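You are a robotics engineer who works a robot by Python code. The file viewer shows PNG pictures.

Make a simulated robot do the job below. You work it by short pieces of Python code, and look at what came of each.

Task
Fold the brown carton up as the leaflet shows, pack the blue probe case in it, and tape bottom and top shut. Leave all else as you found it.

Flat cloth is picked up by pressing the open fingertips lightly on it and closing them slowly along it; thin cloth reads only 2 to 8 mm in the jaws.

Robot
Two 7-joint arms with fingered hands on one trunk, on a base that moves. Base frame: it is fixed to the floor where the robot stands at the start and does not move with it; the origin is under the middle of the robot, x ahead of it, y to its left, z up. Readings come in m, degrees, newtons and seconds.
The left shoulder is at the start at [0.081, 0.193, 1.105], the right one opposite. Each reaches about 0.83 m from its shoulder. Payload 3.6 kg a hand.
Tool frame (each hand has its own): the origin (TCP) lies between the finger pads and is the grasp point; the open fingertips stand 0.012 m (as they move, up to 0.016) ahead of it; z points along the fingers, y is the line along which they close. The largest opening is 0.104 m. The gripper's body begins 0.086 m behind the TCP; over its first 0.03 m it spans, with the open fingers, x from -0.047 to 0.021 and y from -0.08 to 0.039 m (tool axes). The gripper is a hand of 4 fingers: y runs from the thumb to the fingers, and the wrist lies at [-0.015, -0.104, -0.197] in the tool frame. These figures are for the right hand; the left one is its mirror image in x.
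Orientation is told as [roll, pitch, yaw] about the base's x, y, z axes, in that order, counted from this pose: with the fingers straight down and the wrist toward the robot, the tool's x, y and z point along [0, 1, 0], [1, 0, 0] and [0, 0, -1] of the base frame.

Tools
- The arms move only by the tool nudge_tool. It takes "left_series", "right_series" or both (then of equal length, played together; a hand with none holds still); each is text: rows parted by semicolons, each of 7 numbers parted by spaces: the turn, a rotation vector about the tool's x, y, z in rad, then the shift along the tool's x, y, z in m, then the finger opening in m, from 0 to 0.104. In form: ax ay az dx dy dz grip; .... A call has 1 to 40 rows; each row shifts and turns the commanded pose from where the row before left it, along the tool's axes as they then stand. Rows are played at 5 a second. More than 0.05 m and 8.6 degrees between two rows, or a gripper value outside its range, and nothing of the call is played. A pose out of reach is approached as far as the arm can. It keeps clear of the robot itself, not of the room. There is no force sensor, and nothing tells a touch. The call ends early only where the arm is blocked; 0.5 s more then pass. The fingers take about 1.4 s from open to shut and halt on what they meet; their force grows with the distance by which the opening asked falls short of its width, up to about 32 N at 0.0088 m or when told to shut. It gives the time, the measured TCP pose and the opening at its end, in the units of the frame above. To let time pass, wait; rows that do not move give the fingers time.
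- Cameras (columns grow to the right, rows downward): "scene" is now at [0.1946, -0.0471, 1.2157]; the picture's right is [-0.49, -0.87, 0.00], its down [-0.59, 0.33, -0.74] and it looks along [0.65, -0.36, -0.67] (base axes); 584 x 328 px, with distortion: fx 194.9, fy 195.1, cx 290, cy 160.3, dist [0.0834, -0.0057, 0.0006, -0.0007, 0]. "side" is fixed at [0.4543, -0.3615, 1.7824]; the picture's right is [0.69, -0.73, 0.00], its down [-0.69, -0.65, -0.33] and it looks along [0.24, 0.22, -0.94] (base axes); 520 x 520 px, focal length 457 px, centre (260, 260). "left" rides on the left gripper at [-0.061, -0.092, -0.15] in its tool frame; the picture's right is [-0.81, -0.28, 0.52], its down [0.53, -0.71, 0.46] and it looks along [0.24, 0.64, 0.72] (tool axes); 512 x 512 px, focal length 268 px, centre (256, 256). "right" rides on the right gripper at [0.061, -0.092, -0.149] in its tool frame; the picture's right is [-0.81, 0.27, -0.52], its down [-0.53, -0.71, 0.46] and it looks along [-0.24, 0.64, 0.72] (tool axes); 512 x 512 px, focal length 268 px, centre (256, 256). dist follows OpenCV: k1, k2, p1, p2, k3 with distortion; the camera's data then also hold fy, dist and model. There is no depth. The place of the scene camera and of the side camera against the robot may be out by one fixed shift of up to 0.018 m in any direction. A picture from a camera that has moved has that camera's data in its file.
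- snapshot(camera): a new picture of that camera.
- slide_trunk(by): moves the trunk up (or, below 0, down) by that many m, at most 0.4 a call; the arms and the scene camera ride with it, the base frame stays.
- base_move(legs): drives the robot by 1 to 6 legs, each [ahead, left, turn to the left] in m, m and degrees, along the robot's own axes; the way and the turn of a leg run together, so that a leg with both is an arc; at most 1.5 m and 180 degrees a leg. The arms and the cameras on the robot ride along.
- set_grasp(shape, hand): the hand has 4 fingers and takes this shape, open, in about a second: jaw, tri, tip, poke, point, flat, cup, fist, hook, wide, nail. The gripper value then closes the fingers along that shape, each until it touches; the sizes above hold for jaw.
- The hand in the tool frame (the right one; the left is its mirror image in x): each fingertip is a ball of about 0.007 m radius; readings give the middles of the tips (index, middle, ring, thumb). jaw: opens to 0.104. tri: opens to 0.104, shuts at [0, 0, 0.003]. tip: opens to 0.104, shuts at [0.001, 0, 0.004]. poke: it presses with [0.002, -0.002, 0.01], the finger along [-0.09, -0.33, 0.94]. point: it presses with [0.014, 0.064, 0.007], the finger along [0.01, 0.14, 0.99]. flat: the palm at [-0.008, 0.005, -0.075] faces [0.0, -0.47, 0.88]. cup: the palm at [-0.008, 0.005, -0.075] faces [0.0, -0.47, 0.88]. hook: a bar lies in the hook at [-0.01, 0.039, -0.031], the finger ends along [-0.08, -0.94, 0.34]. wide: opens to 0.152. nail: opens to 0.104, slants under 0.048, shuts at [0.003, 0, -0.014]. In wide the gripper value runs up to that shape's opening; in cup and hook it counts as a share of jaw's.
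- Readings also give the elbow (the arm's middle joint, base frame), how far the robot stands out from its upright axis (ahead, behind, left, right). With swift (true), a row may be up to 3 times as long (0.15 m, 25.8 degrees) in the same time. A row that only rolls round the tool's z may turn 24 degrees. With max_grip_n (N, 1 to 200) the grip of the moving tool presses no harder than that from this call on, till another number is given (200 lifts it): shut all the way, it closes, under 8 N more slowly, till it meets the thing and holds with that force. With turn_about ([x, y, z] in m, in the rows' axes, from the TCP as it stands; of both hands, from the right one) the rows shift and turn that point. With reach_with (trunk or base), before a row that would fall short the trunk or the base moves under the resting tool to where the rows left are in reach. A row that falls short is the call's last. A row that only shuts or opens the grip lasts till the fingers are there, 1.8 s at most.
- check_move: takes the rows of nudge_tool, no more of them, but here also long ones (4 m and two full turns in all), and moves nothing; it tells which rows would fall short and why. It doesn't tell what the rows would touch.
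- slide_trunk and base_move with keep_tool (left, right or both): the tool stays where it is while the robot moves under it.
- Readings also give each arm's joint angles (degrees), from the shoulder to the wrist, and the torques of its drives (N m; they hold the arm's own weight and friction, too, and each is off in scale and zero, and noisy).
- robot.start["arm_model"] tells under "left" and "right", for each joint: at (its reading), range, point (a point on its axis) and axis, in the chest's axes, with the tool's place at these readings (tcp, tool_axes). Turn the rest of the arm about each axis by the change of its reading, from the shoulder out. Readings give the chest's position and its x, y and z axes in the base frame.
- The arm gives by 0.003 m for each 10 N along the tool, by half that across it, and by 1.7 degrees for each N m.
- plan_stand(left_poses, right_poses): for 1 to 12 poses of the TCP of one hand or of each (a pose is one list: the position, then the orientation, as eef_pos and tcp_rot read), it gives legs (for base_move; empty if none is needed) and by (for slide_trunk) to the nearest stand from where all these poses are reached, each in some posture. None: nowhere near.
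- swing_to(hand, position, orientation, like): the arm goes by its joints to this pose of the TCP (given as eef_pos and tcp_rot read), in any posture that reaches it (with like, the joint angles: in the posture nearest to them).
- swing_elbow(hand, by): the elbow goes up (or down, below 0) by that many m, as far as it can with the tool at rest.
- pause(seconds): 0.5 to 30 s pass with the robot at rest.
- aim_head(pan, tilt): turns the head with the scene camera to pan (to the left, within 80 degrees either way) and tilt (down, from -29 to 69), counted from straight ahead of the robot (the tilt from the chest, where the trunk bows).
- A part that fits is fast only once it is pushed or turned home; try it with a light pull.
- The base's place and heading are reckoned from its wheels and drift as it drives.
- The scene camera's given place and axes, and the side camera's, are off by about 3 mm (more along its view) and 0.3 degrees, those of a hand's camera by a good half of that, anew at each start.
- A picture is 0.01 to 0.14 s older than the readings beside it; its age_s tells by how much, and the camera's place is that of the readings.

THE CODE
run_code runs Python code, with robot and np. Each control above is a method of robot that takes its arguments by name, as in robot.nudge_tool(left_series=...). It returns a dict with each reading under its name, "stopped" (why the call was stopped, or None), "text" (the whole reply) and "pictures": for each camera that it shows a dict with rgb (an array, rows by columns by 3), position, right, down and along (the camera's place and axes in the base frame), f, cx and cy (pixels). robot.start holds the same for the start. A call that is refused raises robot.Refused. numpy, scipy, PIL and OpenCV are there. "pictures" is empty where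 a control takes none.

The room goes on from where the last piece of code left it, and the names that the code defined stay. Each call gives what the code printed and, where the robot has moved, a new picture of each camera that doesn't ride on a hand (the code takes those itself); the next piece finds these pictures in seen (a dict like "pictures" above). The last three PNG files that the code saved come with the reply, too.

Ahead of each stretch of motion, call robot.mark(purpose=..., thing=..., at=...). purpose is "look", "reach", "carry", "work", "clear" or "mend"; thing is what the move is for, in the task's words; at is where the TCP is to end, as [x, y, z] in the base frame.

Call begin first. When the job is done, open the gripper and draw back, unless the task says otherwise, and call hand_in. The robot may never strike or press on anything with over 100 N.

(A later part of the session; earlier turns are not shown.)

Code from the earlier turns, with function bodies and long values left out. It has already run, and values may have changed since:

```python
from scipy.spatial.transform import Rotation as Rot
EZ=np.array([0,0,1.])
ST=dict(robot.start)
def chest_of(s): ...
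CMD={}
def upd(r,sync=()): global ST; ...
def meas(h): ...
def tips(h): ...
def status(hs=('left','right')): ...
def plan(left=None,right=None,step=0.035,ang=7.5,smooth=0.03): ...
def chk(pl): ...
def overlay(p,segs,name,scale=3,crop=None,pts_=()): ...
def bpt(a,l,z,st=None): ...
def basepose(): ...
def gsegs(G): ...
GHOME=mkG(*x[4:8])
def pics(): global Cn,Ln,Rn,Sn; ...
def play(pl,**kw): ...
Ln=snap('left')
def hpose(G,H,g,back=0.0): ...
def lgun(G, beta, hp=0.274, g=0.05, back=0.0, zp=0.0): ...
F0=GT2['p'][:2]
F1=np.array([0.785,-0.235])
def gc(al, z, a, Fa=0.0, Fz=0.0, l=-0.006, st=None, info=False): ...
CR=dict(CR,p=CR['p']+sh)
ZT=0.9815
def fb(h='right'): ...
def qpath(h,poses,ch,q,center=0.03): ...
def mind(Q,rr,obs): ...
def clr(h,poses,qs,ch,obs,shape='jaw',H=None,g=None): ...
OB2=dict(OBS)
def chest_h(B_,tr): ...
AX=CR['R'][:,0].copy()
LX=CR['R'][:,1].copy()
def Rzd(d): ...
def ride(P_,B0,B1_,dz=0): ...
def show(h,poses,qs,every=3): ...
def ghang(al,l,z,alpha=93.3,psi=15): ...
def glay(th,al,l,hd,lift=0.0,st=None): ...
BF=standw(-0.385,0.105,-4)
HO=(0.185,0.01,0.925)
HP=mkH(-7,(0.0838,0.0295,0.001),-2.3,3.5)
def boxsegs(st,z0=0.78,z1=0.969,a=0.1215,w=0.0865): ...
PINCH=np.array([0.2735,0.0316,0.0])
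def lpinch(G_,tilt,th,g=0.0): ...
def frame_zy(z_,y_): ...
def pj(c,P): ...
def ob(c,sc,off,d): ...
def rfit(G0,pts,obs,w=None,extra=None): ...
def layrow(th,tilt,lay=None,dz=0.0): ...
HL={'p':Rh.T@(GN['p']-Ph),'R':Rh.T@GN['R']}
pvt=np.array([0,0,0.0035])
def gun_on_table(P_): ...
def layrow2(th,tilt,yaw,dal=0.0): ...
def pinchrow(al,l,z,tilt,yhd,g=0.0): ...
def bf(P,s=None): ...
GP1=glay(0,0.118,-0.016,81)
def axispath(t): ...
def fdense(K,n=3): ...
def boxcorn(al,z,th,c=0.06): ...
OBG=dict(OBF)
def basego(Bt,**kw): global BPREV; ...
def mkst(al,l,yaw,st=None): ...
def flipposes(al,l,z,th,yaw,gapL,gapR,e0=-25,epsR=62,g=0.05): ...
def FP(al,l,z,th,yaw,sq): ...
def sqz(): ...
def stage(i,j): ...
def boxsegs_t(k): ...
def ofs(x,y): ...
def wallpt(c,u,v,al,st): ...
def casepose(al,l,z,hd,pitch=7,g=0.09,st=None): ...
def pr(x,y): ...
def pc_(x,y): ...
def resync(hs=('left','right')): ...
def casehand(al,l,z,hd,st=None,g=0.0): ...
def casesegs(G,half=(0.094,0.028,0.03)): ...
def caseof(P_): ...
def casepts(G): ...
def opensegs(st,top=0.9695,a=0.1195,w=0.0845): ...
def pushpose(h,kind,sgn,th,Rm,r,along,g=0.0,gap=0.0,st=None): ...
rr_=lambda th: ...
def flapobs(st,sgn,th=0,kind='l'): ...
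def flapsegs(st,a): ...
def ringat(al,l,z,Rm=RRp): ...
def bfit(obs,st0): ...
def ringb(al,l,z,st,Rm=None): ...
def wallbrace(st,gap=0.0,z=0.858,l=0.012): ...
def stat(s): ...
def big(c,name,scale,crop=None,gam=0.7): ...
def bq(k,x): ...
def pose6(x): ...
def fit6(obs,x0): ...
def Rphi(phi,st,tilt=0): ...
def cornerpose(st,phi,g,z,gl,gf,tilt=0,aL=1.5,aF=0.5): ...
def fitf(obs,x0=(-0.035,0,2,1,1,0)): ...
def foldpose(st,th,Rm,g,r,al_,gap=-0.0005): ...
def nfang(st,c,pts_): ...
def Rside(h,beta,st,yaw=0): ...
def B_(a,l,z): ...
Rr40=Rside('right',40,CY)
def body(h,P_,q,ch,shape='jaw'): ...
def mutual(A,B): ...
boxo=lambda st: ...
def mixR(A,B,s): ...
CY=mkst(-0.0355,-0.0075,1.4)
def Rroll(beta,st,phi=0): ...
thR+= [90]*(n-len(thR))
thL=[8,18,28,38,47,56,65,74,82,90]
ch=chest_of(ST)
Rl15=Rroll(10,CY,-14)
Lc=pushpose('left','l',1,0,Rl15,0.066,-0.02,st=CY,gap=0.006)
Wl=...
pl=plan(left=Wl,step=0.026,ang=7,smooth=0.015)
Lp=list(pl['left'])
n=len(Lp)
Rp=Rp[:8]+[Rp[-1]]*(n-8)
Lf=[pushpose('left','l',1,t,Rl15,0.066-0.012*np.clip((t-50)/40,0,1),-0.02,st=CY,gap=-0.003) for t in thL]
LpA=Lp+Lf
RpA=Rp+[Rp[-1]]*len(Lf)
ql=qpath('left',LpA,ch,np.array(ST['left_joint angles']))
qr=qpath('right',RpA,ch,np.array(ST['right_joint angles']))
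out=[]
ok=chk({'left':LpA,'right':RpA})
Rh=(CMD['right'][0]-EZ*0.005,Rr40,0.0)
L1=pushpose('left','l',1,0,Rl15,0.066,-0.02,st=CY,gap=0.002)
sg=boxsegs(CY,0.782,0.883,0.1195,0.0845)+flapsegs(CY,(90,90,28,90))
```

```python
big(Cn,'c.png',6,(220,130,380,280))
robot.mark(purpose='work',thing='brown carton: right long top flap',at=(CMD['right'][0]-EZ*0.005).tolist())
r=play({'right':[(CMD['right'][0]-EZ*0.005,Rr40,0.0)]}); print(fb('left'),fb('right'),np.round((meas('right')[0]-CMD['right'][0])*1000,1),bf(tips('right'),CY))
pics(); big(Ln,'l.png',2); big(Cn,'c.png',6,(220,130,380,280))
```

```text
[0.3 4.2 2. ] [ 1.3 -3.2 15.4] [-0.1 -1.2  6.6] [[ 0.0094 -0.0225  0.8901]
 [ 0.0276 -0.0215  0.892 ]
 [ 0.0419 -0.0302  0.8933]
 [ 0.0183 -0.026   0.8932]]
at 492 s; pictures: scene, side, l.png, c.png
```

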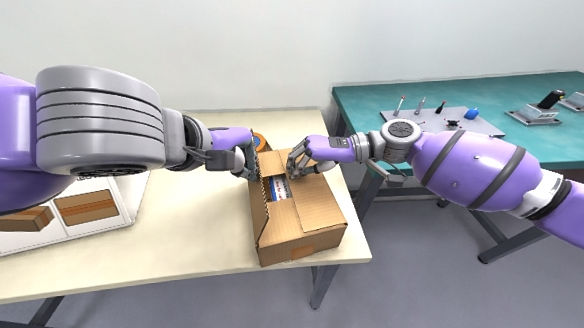

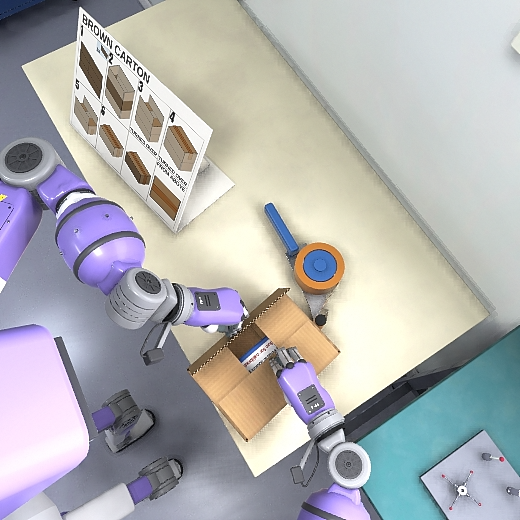

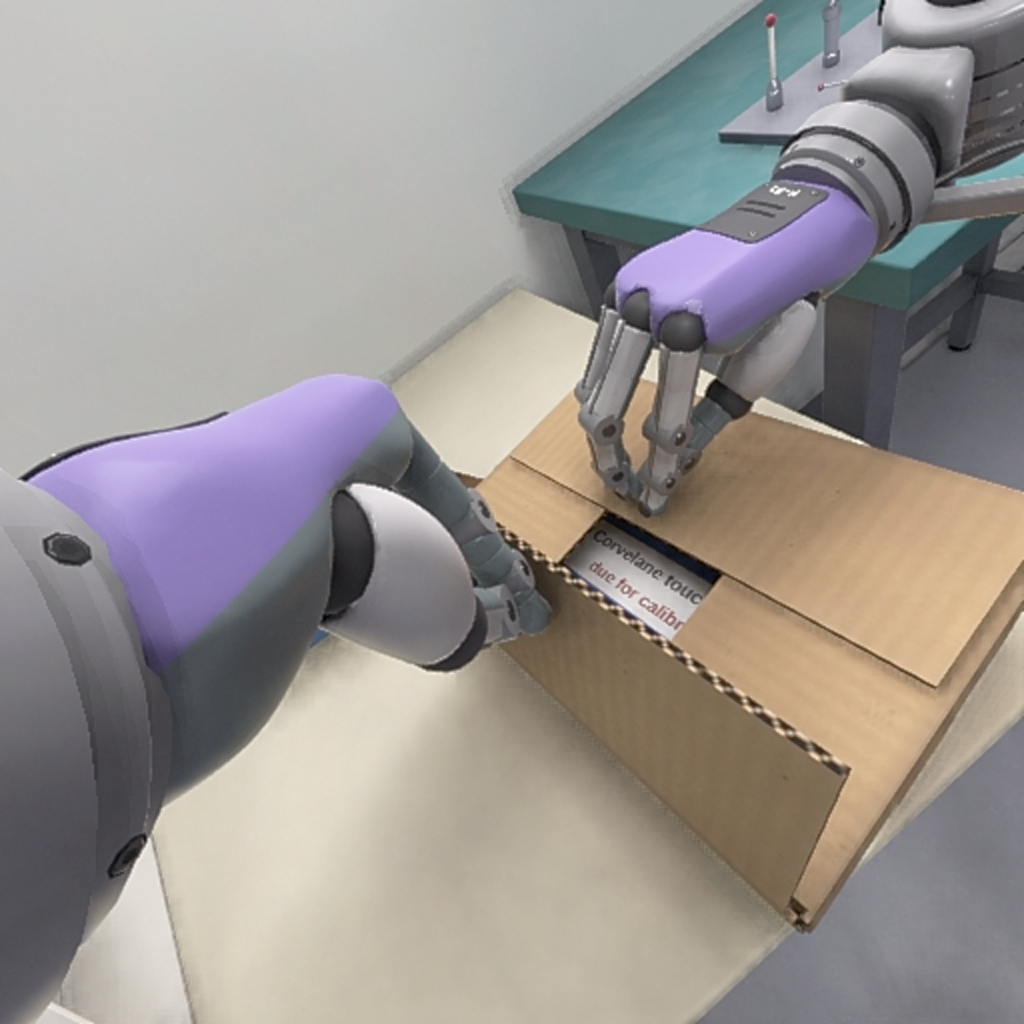

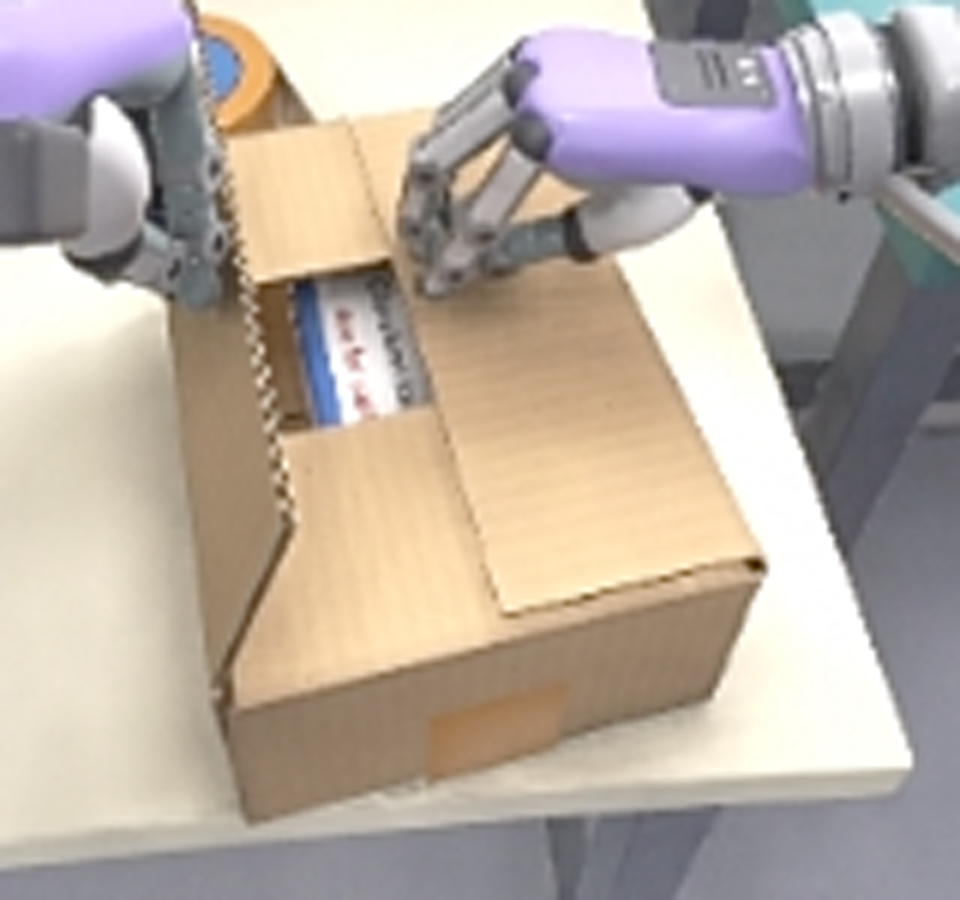

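```python
oC=ob(Cn,6,(220,130),{'hnl':(222,700),'bnl':(248,824),'hnr':(764,566),'bnr':(712,698),'tnl':(297,520),'tnr':(503,613),'tfr':(347,122)})
oL=ob(Ln,2,(0,0),{'tnl':(847,769),'tnr':(937,685),'tfr':(513,458),'bnl':(803,931)})
y1=fitf(oL,(-0.035,-0.02,4,20,92,90)); y2=fitf(oC,(-0.035,-0.02,4,20,92,90)); y3=fitf(oL+oC,(-0.035,-0.02,4,20,92,90))
CY=mkst(*y3[:3]); print(bf(tips('right'),CY),bf(tips('left'),CY))
thL=[27,36,45,54,63,72,80,87,93]
Lf=[pushpose('left','l',1,t,Rl15,0.066-0.016*np.clip((t-45)/45,0,1),-0.022,st=CY,gap=-0.003) for t in thL]
ql=qpath('left',Lf,ch,np.array(ST['left_joint angles'])); B=body('right',(meas('right')[0],meas('right')[1],0.0),np.array(ST['right_joint angles']),ch)
for P_,q,t in zip(Lf,ql,thL): print(t,bf(P_[0],CY),round(mutual(body('left',P_,q[0],ch),B),3),mind(*B,{'lf':flapobs(CY,1,t)}))
```

```text
[-0.0343 -0.0155  4.8937 17.606  92.0755 -0.    ] 2.1
[-0.0337 -0.0145  4.9996 18.637  89.6242 -0.    ] 1.8
[-0.0342 -0.0148  5.0235 17.9776 90.5064 -0.    ] 2.0
[[ 0.0073 -0.0157  0.8901]
 [ 0.0255 -0.0158  0.892 ]
 [ 0.0392 -0.0254  0.8933]
 [ 0.016  -0.0197  0.8932]] [[-0.023   0.0713  0.948 ]
 [-0.0079  0.0823  0.9435]
 [-0.0016  0.0976  0.9442]
 [-0.0145  0.0777  0.9492]]
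27 [-0.022   0.0686  0.9496] 0.059 {'lf': 0.053}
36 [-0.022   0.0587  0.9452] 0.049 {'lf': 0.04}
45 [-0.022   0.0496  0.9398] 0.039 {'lf': 0.029}
54 [-0.022   0.0433  0.931 ] 0.031 {'lf': 0.021}
63 [-0.022   0.0383  0.9224] 0.024 {'lf': 0.013}
72 [-0.022   0.0339  0.9131] 0.017 {'lf': 0.009}
80 [-0.022   0.0308  0.9045] 0.012 {'lf': 0.005}
87 [-0.022   0.0289  0.8986] 0.01 {'lf': 0.004}
93 [-0.022   0.0266  0.8934] 0.009 {'lf': 0.008}
at 492 s; pictures: none, as the robot has not moved
```

```python
robot.mark(purpose='work',thing='brown carton: left long top flap',at=Lf[-1][0].tolist())
r=play({'left':Lf[:3]}); f1=fb('left'); print(f1,fb('right'))
pics()
ax_=bf(tips('left'),CY)
sg=boxsegs(CY,0.782,0.883,0.1195,0.0845)+flapsegs(CY,(90,90,44,92))
overlay(Ln,sg,'l.png',scale=2)
```

```text
[-0.2  5.6  1.6] [ 1.6 -3.2 15.4]
at 493 s; pictures: scene, side, l.png
```

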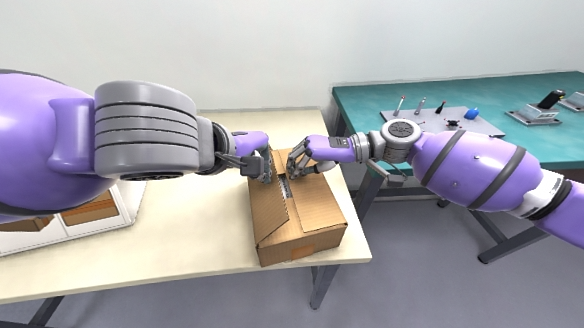

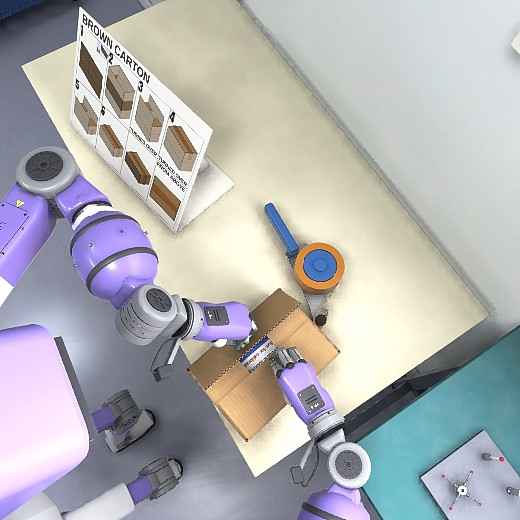

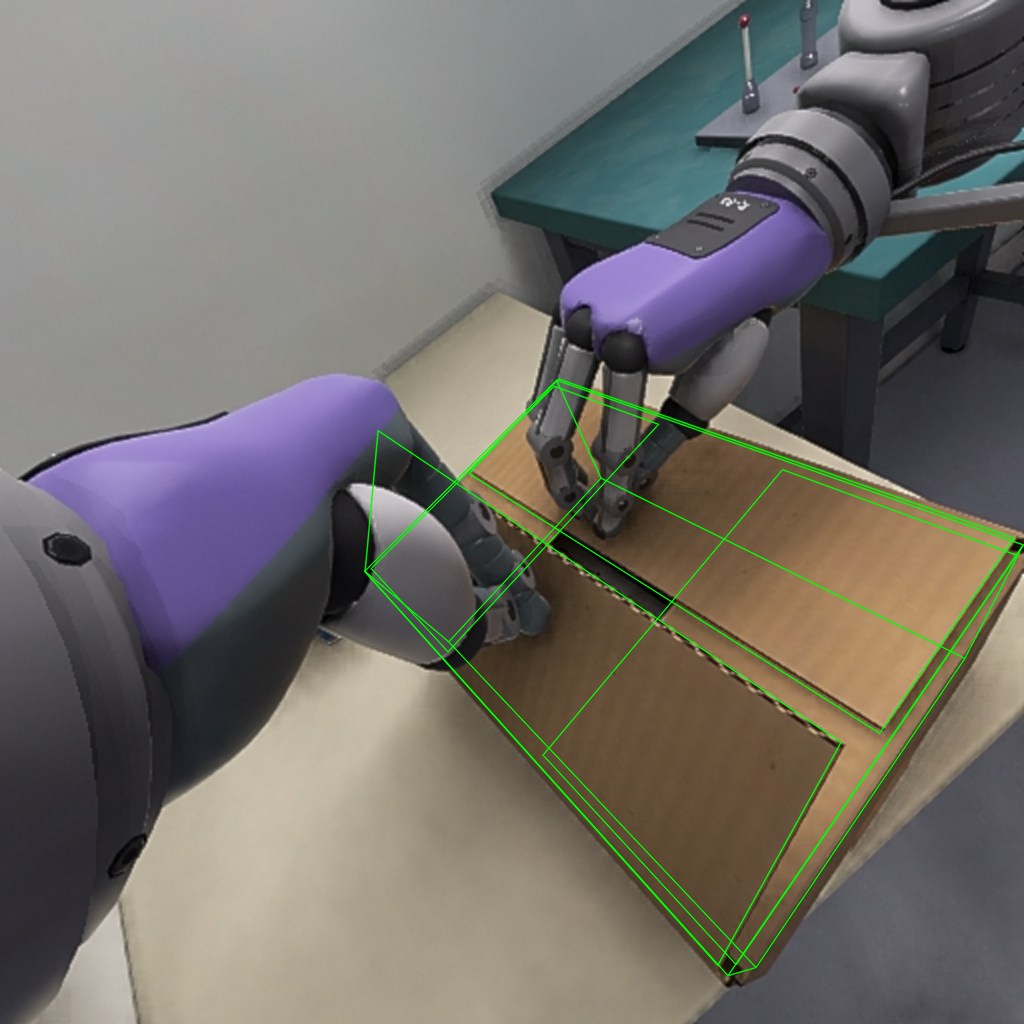

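```python
r=play({'left':Lf[3:]+[(Lf[-1][0]-EZ*0.003,Rl15,0.0)]}); status(); print(fb('left'),fb('right'))
pics()
sg=boxsegs(CY,0.782,0.883,0.1195,0.0845)+flapsegs(CY,(90,90,92,92))[8:]
overlay(Ln,sg,'l.png',scale=2); overlay(Sn,gsegs(GP1)+gsegs(GHOME)+sg,'s.png',scale=3,crop=(150,150,450,460))
```

```text
left pos [ 0.5162 -0.2729  0.8976] rpy [ -8.9  -4.4 -30.8] err mm [-1.7 -0.5  7.2] deg [ 0.  -0.5  0.5] gap 0.0
   q [105.4, 35.3, -87.8, 128.6, 38.0, -74.9, 81.8] tau [7.55, -1.53, 0.34, 2.07, 0.99, 0.34, 0.14]
right pos [ 0.5488 -0.3212  0.8921] rpy [ -0.4 -40.2  72.6] err mm [-0.2 -1.2  6.5] deg [ 0.1 -0.4 -0.1] gap 0.0
   q [78.0, 51.0, -61.2, 93.9, 141.0, -48.0, -84.1] tau [8.03, 5.14, 1.79, 0.9, -1.25, -0.54, 0.04]
t 497.1 base [0.0818, -0.1522, -12.7] chest [0.1378, -0.1673, 1.153] [0.8448, -0.191, -0.4999]
[-0.2  5.5 15. ] [ 2.  -2.7 14.6]
at 497 s; pictures: scene, side, l.png, s.png
```

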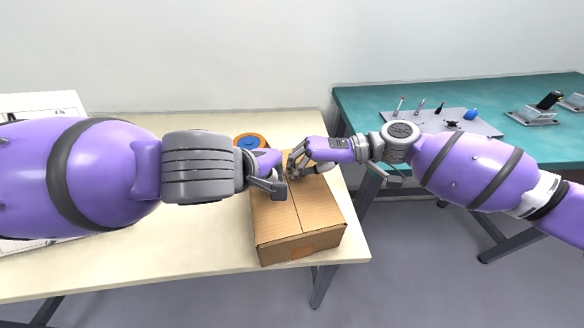

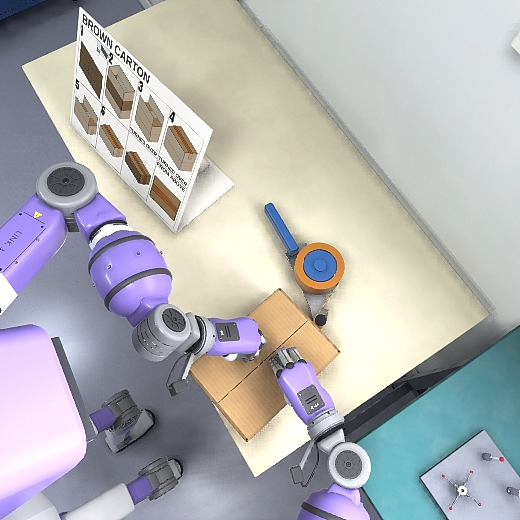

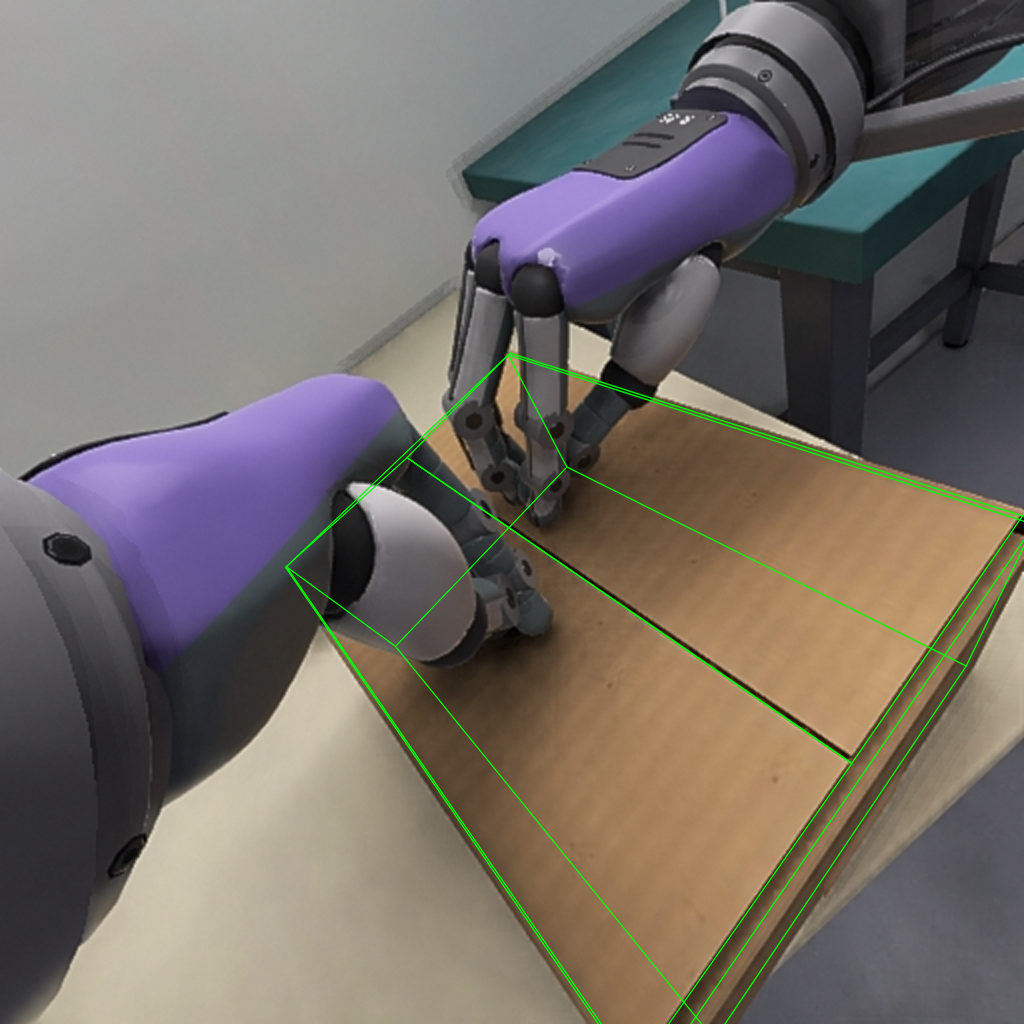

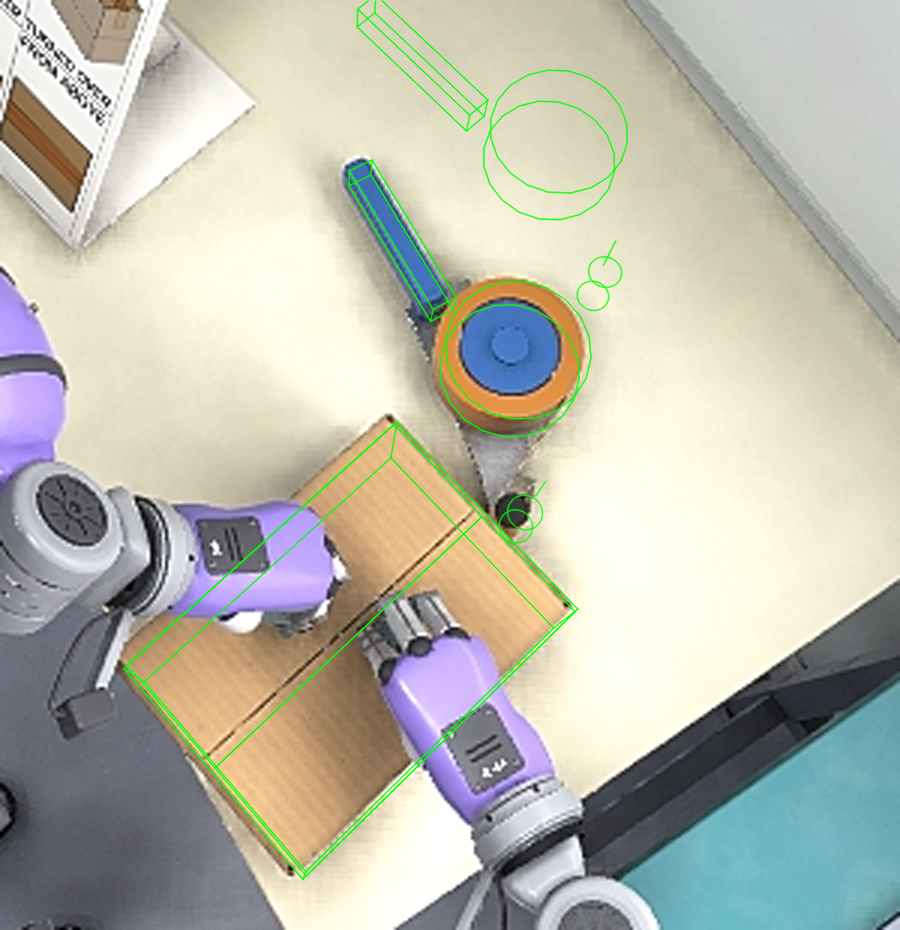

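```python
print('F0',F0,bf(np.r_[F0[:2],0.78]),'F1',F1,bf(np.r_[F1[:2],0.78]))
def gdesc(G):
    Rl=CR['R'].T@G['R']; return 'roller %s h %s b %s'%(bf(G['p']),np.round(Rl[:,0],2),np.round(Rl[:,1],2))
for k in ['GHOME','GP1','GHO','GT2','GH','GN','G90','TDG']:
    try: print(k,gdesc(globals()[k]))
    except Exception as e: print(k,type(globals().get(k)),e)
print('PINCH',PINCH,'HL',HL,'ZT',ZT)
print('HO',HO if not isinstance(HO,(list,tuple)) else len(HO))
G=ghang(0.185,0.01,0.92,93,10); P_=hpose(G,HP,0.06); print(bf(P_[0]),np.round(CR['R'].T@P_[1],2))
P_=lgun(G,102,0.2735,0); print(bf(P_[0]),np.round(CR['R'].T@P_[1],2))
print({k:(bf(v[0]),v[2]) for k,v in OBG.items()}); print({k:(bf(v[0]),v[2]) for k,v in OB2.items()})
```

```text
F0 [ 0.7937 -0.409 ] [ 0.2362 -0.0795  0.78  ] F1 [ 0.785 -0.235] [0.1988 0.0907 0.78  ]
GHOME roller [0.2812 0.0853 0.807 ] h [-0.08  1.    0.  ] b [1.   0.08 0.  ]
GP1 roller [ 0.118  -0.016   0.8075] h [0.16 0.99 0.  ] b [ 0.99 -0.16  0.  ]
GHO roller [0.2   0.02  0.925] h [0.06 0.01 1.  ] b [ 0.96  0.26 -0.06]
GT2 roller [ 0.2362 -0.0795  0.808 ] h [-0.45  0.9   0.  ] b [0.9  0.45 0.  ]
GH roller [0.198 0.002 0.915] h [ 0.05 -0.    1.  ] b [ 1.    0.   -0.05]
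GN roller [ 0.1204 -0.0201  0.8091] h [0.11 0.93 0.35] b [ 0.99 -0.08 -0.09]
G90 roller [ 0.1935 -0.0551  0.7922] h [-0.  0.  1.] b [0.98 0.17 0.  ]
TDG roller [ 0.195  -0.0521  0.7922] h [-0.  0.  1.] b [0.98 0.17 0.  ]
PINCH [0.2735 0.0316 0.    ] HL {'p': array([ 0.0627, -0.1031,  0.2437]), 'R': array([[-0.2422,  0.1237,  0.9623],
       [ 0.2694,  0.9614, -0.0558],
       [-0.9321,  0.2458, -0.2661]])} ZT 0.9815
HO 3
[0.2182 0.0169 1.0021] [[-0.62 -0.22  0.75]
 [-0.18  0.97  0.13]
 [-0.76 -0.06 -0.64]]
[0.2301 0.0198 1.1952] [[-0.18  0.98 -0.01]
 [ 0.96  0.17 -0.21]
 [-0.21 -0.05 -0.98]]
{'table': (array([0.1801, 0.3832, 0.764 ]), array([0.3  , 0.6  , 0.015])), 'teal': (array([ 0.1531, -0.7524,  0.585 ]), array([0.22, 0.5 , 0.3 ])), 'leaflet': (array([0.0415, 0.5768, 0.9115]), array([0.22 , 0.152, 0.003])), 'case': (array([ 0.3119, -0.082 ,  0.81  ]), array([0.031, 0.095, 0.03 ])), 'gun': (array([0.1791, 0.0503, 0.8075]), array([0.088, 0.062, 0.028])), 'handle': (array([0.1849, 0.2042, 0.8075]), array([0.066, 0.011, 0.014]))}
{'table': (array([0.1801, 0.3832, 0.764 ]), array([0.3  , 0.6  , 0.015])), 'teal': (array([ 0.1531, -0.7524,  0.585 ]), array([0.22, 0.5 , 0.3 ])), 'leaflet': (array([0.0415, 0.5768, 0.9115]), array([0.22 , 0.152, 0.003])), 'case': (array([ 0.3119, -0.082 ,  0.81  ]), array([0.031, 0.095, 0.03 ])), 'box': (array([0.    , 0.    , 0.8745]), array([0.122 , 0.087 , 0.0955])), 'wall': (array([0.5986, 0.3473, 1.164 ]), array([0.1, 1.5, 1. ]))}
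at 497 s; pictures: none, as the robot has not moved
```

```python
CT=dict(CY); ZTOP=0.886
B0=basepose(); chF=chest_h(BF,0.04); print(np.round(chest_h(B0,0.04)[1]-chest_of(ST)[1],3))
FL47={'lf':flapobs(CT,1,47),'rf':flapobs(CT,-1,47),'box':boxo(CT)}
OBT={**FL47,'table':OBG['table'],'teal':OBG['teal'],'leaflet':OBG['leaflet']}
Lpin=pinchrow(0.192,0.252,0.8085,7,0,0.05)
Lpre=(Lpin[0]+EZ*0.085-LX*0.025-AX*0.01,Lpin[1],0.05)
GHd=ghang(0.20,0.01,0.865,93,8)
Rg=hpose(GHd,HP,0.09); Rpre=hpose(GHd,HP,0.09,0.15)
print('Rg',bf(Rg[0]),'Rpre',bf(Rpre[0]))
qL0=np.array(ST['left_joint angles']); qR0=np.array(ST['right_joint angles'])
Lr=ride(Lpre,BF,B0); Rr=ride(Rpre,BF,B0); print(bf(Lr[0]),bf(Rr[0]))
Wl=[(B_(-0.022,0.04,0.925),Rl15,0.0),(B_(-0.015,0.085,0.95),mixR(Rl15,Lr[1],0.2),0.0),(B_(0.04,0.17,0.93),mixR(Rl15,Lr[1],0.7),0.03),Lr]
Wr=[(B_(0.012,-0.032,0.925),Rr40,0.0),(B_(0.012,-0.06,0.975),mixR(Rr40,Rr[1],0.2),0.01),Rr]
pl=plan(left=Wl,right=Wr,step=0.035,ang=7,smooth=0.02)
ch=chest_of(ST); ql=qpath('left',pl['left'],ch,qL0); qr=qpath('right',pl['right'],ch,qR0)
for k in range(len(ql)):
    A=body('left',pl['left'][k],ql[k][0],ch); B=body('right',pl['right'][k],qr[k][0],ch)
    print(k,bf(pl['left'][k][0]),mind(*A,{x:OBT[x] for x in('lf','leaflet')}),int(ql[k][2]),'|',bf(pl['right'][k][0]),mind(*B,{x:OBT[x] for x in('rf','teal')}),int(qr[k][2]),'mut %.3f'%mutual(A,B))
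# from BF
qL=qpath('left',[Lpre,Lpin],chF,ql[-1][0]); print(clr('left',[Lpre,Lpin],qL,chF,OBT,'tip'),[int(q[2]) for q in qL])
PR=[Rpre,hpose(GHd,HP,0.09,0.07),Rg]; qR=qpath('right',PR,chF,qr[-1][0]); print(clr('right',PR,qR,chF,OBT),[int(q[2]) for q in qR])
Lho=lgun(GHd,96,0.2735,0.0); qq=qpath('left',[Lho],chF,qL[-1][0]); show('left',[Lho],qq); print('mut',mutual(body('left',Lho,qq[0][0],chF,'tip'),body('right',Rg,qR[-1][0],chF)))
K=[(0.16,0.835,120,0,0),(0.1337,0.828,126,8,0),(0.1337,0.87,126,8,0),(0.128,0.894,110,0,0),(0.10,0.898,90,0,5),(0.08,0.898,84,0,7)]
PK_=[gc(*k,l=0,st=CT) for k in K]; qk=qpath('right',PK_,chF,qR[-1][0]); show('right',PK_,qk,1)
print(clr('right',PK_,qk,chF,{'box':boxo(CT),'table':OBT['table'],'teal':OBT['teal']}))
```

```text
[-0.004  0.003  0.004]
Rg [0.2334 0.0157 0.9471] Rpre [ 0.1196 -0.0003  1.0436]
[0.0568 0.1866 0.899 ] [-0.0024 -0.0419  1.0436]
0 [-0.0591  0.019   0.9126] {'lf': -0.011, 'leaflet': 0.209} 14 | [-0.0195 -0.0428  0.9161] {'rf': -0.01, 'teal': 0.065} 43 mut 0.026
1 [-0.0588  0.0347  0.9307] {'lf': -0.006, 'leaflet': 0.219} 12 | [-0.0185 -0.0561  0.9438] {'rf': -0.001, 'teal': 0.099} 41 mut 0.052
2 [-0.0572  0.0556  0.9425] {'lf': 0.017, 'leaflet': 0.231} 10 | [-0.0172 -0.0691  0.9682] {'rf': 0.025, 'teal': 0.129} 41 mut 0.084
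3 [-0.051   0.0781  0.947 ] {'lf': 0.035, 'leaflet': 0.241} 9 | [-0.0155 -0.0703  0.9819] {'rf': 0.037, 'teal': 0.146} 38 mut 0.105
4 [-0.0403  0.0993  0.9431] {'lf': 0.045, 'leaflet': 0.24} 10 | [-0.0136 -0.0663  0.9907] {'rf': 0.044, 'teal': 0.157} 35 mut 0.120
5 [-0.0293  0.1202  0.9385] {'lf': 0.055, 'leaflet': 0.215} 12 | [-0.0118 -0.0622  0.9995] {'rf': 0.052, 'teal': 0.166} 32 mut 0.136
6 [-0.0182  0.1411  0.9338] {'lf': 0.066, 'leaflet': 0.19} 13 | [-0.0099 -0.0581  1.0083] {'rf': 0.061, 'teal': 0.176} 29 mut 0.147
7 [-0.0034  0.1587  0.9272] {'lf': 0.076, 'leaflet': 0.167} 16 | [-0.008  -0.0541  1.0171] {'rf': 0.069, 'teal': 0.185} 26 mut 0.139
8 [0.0162 0.1691 0.918 ] {'lf': 0.08, 'leaflet': 0.151} 20 | [-0.0061 -0.05    1.0259] {'rf': 0.078, 'teal': 0.192} 23 mut 0.127
9 [0.0365 0.1779 0.9085] {'lf': 0.085, 'leaflet': 0.134} 25 | [-0.0043 -0.046   1.0348] {'rf': 0.086, 'teal': 0.199} 20 mut 0.117
10 [0.0568 0.1866 0.899 ] {'lf': 0.094, 'leaflet': 0.12} 30 | [-0.0024 -0.0419  1.0436] {'rf': 0.093, 'teal': 0.209} 18 mut 0.108
{('hand', 'table'): (0.023, 1), ('hand', 'leaflet'): (0.026, 1), ('arm', 'leaflet'): (0.026, 1)} [31, 39]
{} [19, 32, 47]
left 0 [0.245 0.018 1.14 ] e 0.000 m 25 [137   5 -81  60  71 -90  68] el [-0.01  0.27  1.25] wr [0.15 0.04 1.34]
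left 0 [0.245 0.018 1.14 ] e 0.000 m 25 [137   5 -81  60  71 -90  68] el [-0.01  0.27  1.25] wr [0.15 0.04 1.34]
mut 0.09435673798179006
right 0 [0.189 0.006 0.894] e 0.000 m 51 [ 89  36 -58  91  86 -63 -69] el [-0.1  -0.27  1.03] wr [ 0.13 -0.1   1.08]
right 1 [0.166 0.004 0.88 ] e 0.000 m 44 [ 92  34 -62  85  93 -71 -66] el [-0.09 -0.26  1.04] wr [ 0.15 -0.1   1.08]
right 2 [0.166 0.004 0.922] e 0.000 m 41 [ 98  35 -62  86  96 -73 -63] el [-0.08 -0.27  1.06] wr [ 0.15 -0.1   1.12]
right 3 [0.147 0.003 0.964] e 0.000 m 32 [ 93  47 -58 112  82 -58 -58] el [-0.13 -0.32  1.06] wr [ 0.06 -0.11  1.13]
right 4 [ 0.092 -0.002  0.98 ] e 0.000 m 8 [ 79  61 -55 136  56 -43 -48] el [-0.2  -0.36  1.05] wr [-0.05 -0.12  1.1 ]
right 5 [ 0.063 -0.005  0.981] e 0.000 m 0 [ 70  65 -50 143  44 -39 -44] el [-0.23 -0.37  1.04] wr [-0.09 -0.12  1.09]
right 5 [ 0.063 -0.005  0.981] e 0.000 m 0 [ 70  65 -50 143  44 -39 -44] el [-0.23 -0.37  1.04] wr [-0.09 -0.12  1.09]
{}
at 497 s; pictures: none, as the robot has not moved
```

```python
Lpin=pinchrow(0.192,0.252,0.8085,7,-9,0.05)
Lpre=(Lpin[0]+EZ*0.085-LX*0.03-AX*0.01,Lpin[1],0.05)
Rwait=(bpt(0.07,-0.125,1.0,CR),mixR(ride((Rh[0],Rr40,0),B0,BF)[1],Rg[1],0.75),0.09)
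Lr=ride(Lpre,BF,B0); Rr=ride(Rwait,BF,B0); print(bf(Lr[0]),bf(Rr[0]))
Wl=[(B_(-0.022,0.04,0.925),Rl15,0.0),(B_(-0.012,0.085,0.952),mixR(Rl15,Lr[1],0.2),0.0),(B_(0.045,0.16,0.93),mixR(Rl15,Lr[1],0.7),0.03),Lr]
Wr=[(B_(0.012,-0.032,0.925),Rr40,0.0),(B_(0.010,-0.07,0.968),mixR(Rr40,Rr[1],0.15),0.015),Rr]
pl=plan(left=Wl,right=Wr,step=0.035,ang=7,smooth=0.02)
ql=qpath('left',pl['left'],ch,qL0); qr=qpath('right',pl['right'],ch,qR0)
print(clr('left',pl['left'][2:],ql[2:],ch,OBT),clr('right',pl['right'][2:],qr[2:],ch,OBT),min(q[2] for q in ql),min(q[2] for q in qr))
print('after ride',clr('left',[Lpre],[ql[-1]],chF,OBT),clr('right',[Rwait],[qr[-1]],chF,OBT))
if chk(pl):
    robot.mark(purpose='clear',thing='brown carton: long top flaps',at=Lr[0].tolist())
    r=play(pl); status()
    pics()
    overlay(Cn,boxsegs(CT,0.782,0.883,0.1195,0.0845)+flapsegs(CT,(90,90,47,47))[8:],'c.png',scale=4,crop=(180,90,420,300))
```

```text
[0.057  0.1816 0.899 ] [-0.0502 -0.1673  1.    ]
{('hand', 'lf'): (0.028, 0), ('hand', 'box'): (0.055, 0)} {('hand', 'rf'): (0.034, 0)} 10.799468323964163 23.747610602329843
after ride {('hand', 'leaflet'): (0.058, 0)} {}
check 9 rows: every row is in reach
left fingertips at the last pose, as now bent (base frame): [[0.653, -0.127, 0.898], [0.665, -0.114, 0.894], [0.668, -0.097, 0.895], [0.664, -0.123, 0.9]]
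right fingertips at the last pose, as now bent (base frame): [[0.495, -0.446, 0.992], [0.508, -0.445, 1.004], [0.518, -0.451, 1.016], [0.499, -0.448, 1.001]]
left pos [ 0.6581 -0.1243  0.8974] rpy [ -6.9   0.4 -17.8] err mm [-2.  -2.4 -1.6] deg [ 0.2  0.4 -0.1] gap 0.0466
   q [107.7, 54.8, -83.9, 112.2, 54.4, -62.8, 61.4] tau [12.55, 2.11, 6.31, 2.84, -0.32, 0.21, 0.11]
right pos [ 0.4981 -0.45    1.0007] rpy [-39.8  -8.3  91. ] err mm [ 1.3 -1.6  0.7] deg [-0.4 -0.1 -0.1] gap 0.0845
   q [86.0, 81.3, -52.6, 120.6, 123.2, -46.5, -90.4] tau [9.83, 7.14, 8.95, 0.13, 0.64, 0.61, 0.2]
t 499.5 base [0.0818, -0.1523, -12.7] chest [0.1389, -0.1668, 1.1525] [0.8444, -0.1908, -0.5005]
at 500 s; pictures: scene, side, c.png
```

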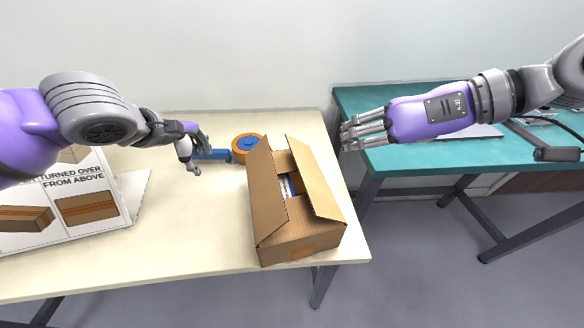

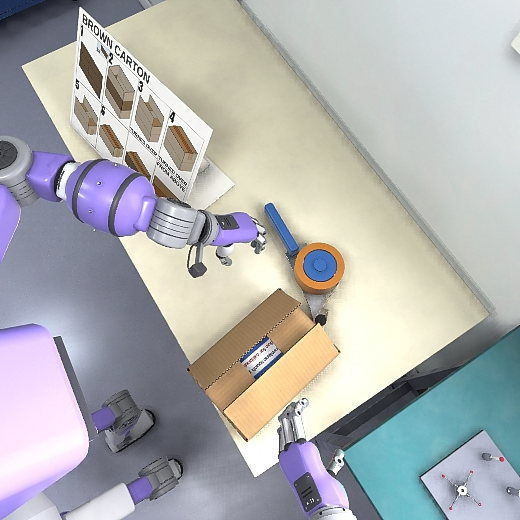

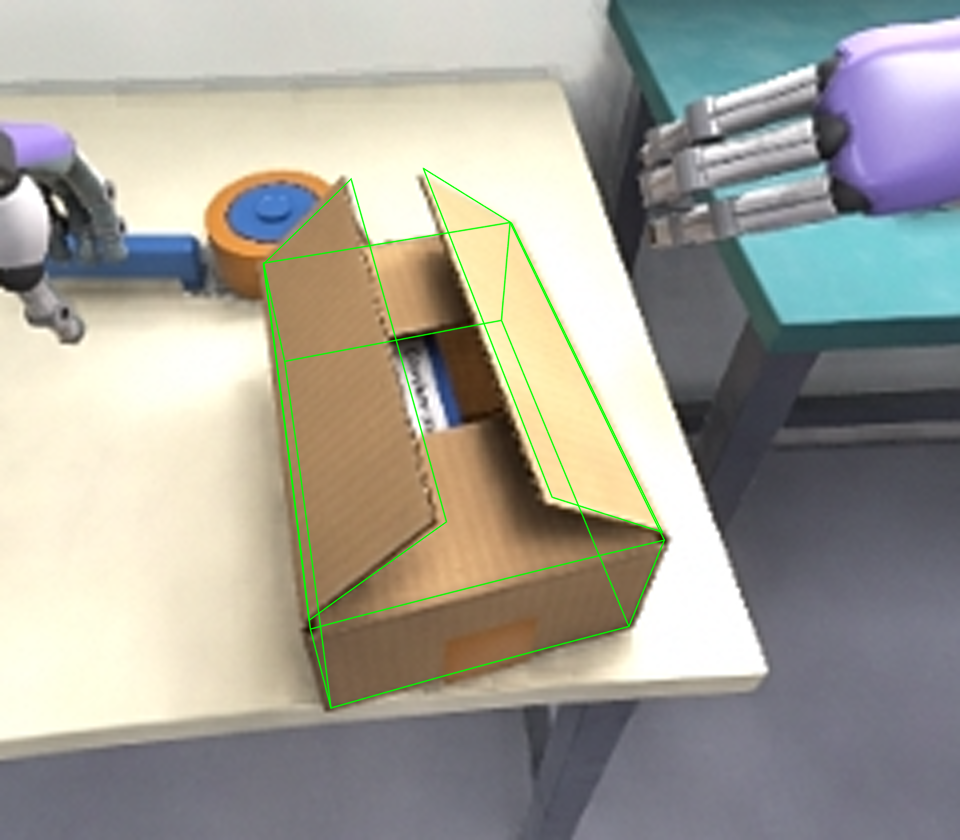

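```python
robot.mark(purpose='reach',thing='tape gun',at=Lpre[0].tolist())
r=robot.set_grasp(shape='tip',hand='left'); upd(r); CMD['left'][2]=0.104
basego(BF); status()
print(bf(CMD['left'][0]),bf(CMD['right'][0]))
pics()
overlay(Ln,gsegs(GP1)+boxsegs(CT,0.782,0.883,0.1195,0.0845),'l.png',scale=2); overlay(Cn,gsegs(GP1)+boxsegs(CT,0.782,0.883,0.1195,0.0845)+flapsegs(CT,(90,90,46,50))[8:],'c.png',scale=3,crop=(150,100,470,328))
```

```text
None [  0.2133  -0.127  -13.3   ] [  0.2115  -0.1245 -13.5   ]
left pos [ 0.7879 -0.1006  0.898 ] rpy [ -6.9   0.4 -18.5] err mm [-2.3 -2.4 -1.6] deg [ 0.2  0.3 -0. ] gap 0.0925
   q [107.7, 54.8, -83.9, 112.3, 54.3, -62.9, 61.5] tau [12.68, 1.59, 6.46, 2.34, -0.22, 0.3, 0.16]
right pos [ 0.6239 -0.4246  1.002 ] rpy [-39.8  -8.4  90.3] err mm [ 1.3 -1.4  0.6] deg [-0.3 -0.  -0.1] gap 0.0902
   q [86.0, 81.3, -52.6, 120.5, 123.2, -46.5, -90.4] tau [9.06, 7.49, 9.06, 0.1, 0.62, 0.7, 0.15]
t 502.2 base [0.2133, -0.127, -13.3] chest [0.2683, -0.1372, 1.1526] [0.842, -0.2019, -0.5002]
[0.1814 0.2265 0.8996] [ 0.0697 -0.1217  1.0014]
at 502 s; pictures: scene, side, l.png, c.png
```

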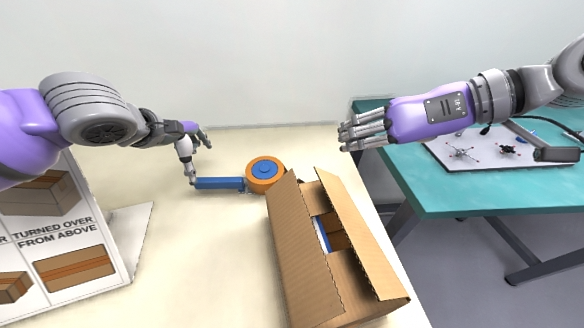

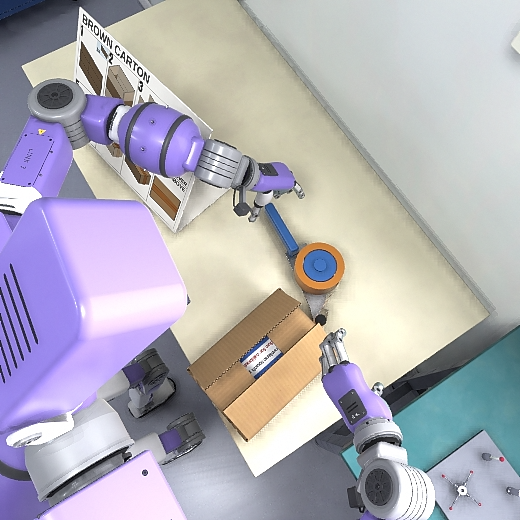

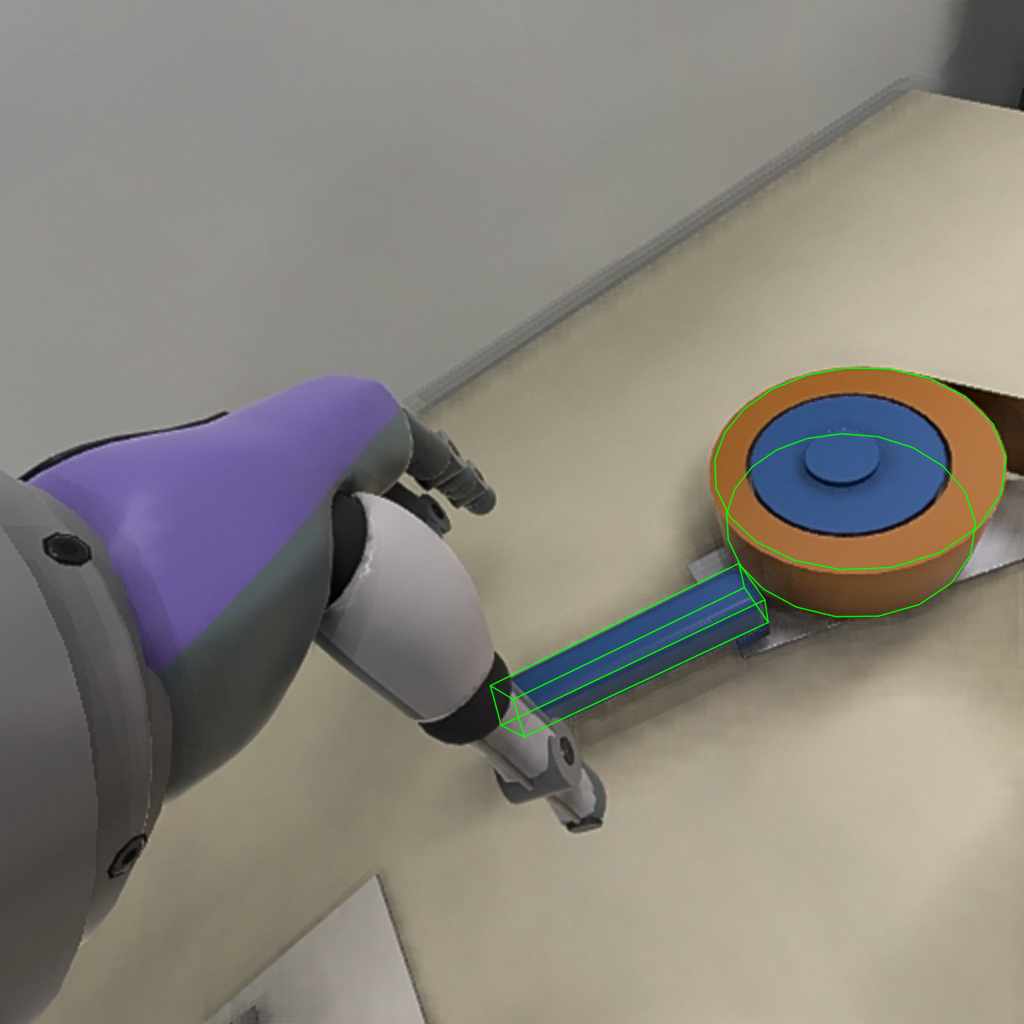

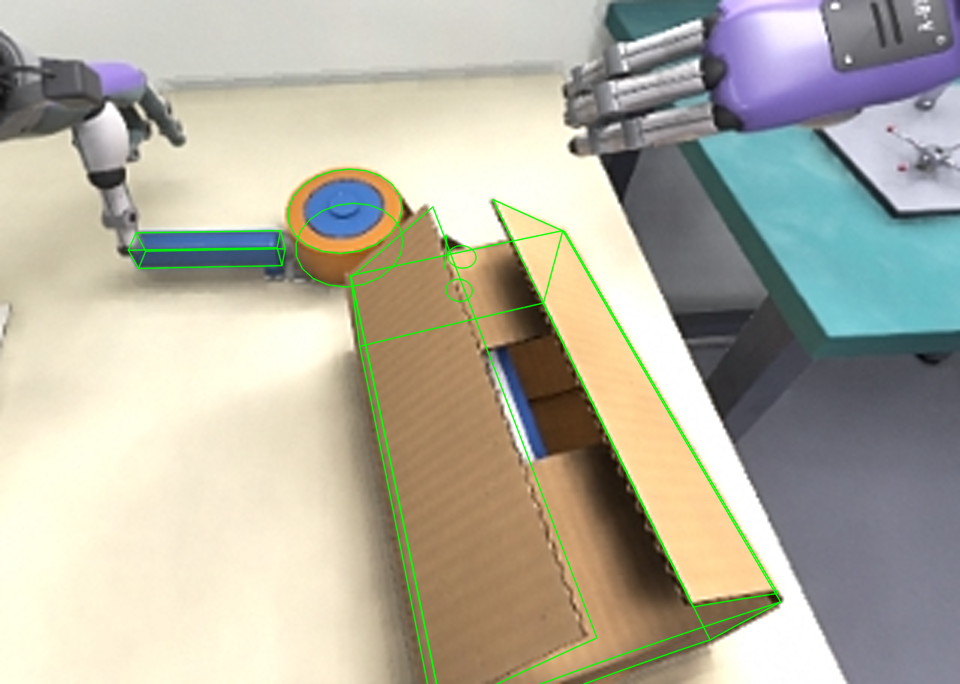

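```python
LB=np.array([0.002,0.002,0.001])
def supose(th,tilt,s=0.0,g=0.0,lift=0.0,hd=81,base=(0.118,-0.016)):
    d=np.array([np.cos(np.radians(hd)),np.sin(np.radians(hd))]); G_=glay(th,base[0]+s*d[0],base[1]+s*d[1],hd,lift); Rm=lgun(G_,th+tilt)[1]
    return G_,(G_['p']+G_['R']@PINCH-Rm@pvt+LB,Rm,g)
G0_,Lpin=supose(0,7,g=0.042); print(bf(Lpin[0]))
pl=plan(left=[(Lpin[0]+EZ*0.04,Lpin[1],0.056),Lpin],step=0.02,smooth=0.015)
robot.mark(purpose='reach',thing='tape gun',at=Lpin[0].tolist())
r=play(pl); status(('left',)); print(fb('left'))
pics(); overlay(Ln,gsegs(GP1),'l.png',scale=4,crop=(170,170,440,440),pts_=[GP1['p']+GP1['R']@(PINCH+np.array([0,s*0.0099,0])) for s in(-1,1)])
print((tips('left')-GP1['p'])@GP1['R'])
```

```text
[0.1937 0.2519 0.812 ]
left pos [ 0.8036 -0.0769  0.8102] rpy [ -6.9   0.4 -18.5] err mm [-3.  -1.7 -1.8] deg [ 0.2  0.3 -0. ] gap 0.0442
   q [97.2, 54.8, -85.7, 104.4, 46.2, -51.4, 59.9] tau [13.02, 3.08, 6.33, 3.58, -0.27, 0.28, 0.17]
t 503.8 base [0.2136, -0.1269, -13.3] chest [0.2693, -0.1374, 1.1524] [0.8419, -0.2019, -0.5005]
[ 1.1 -0.5 -1.8]
[[ 0.2734  0.0574  0.0014]
 [ 0.2885  0.0268 -0.0481]
 [ 0.3053  0.0241 -0.0547]
 [ 0.2731 -0.0009  0.0003]]
at 504 s; pictures: scene, side, l.png
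```

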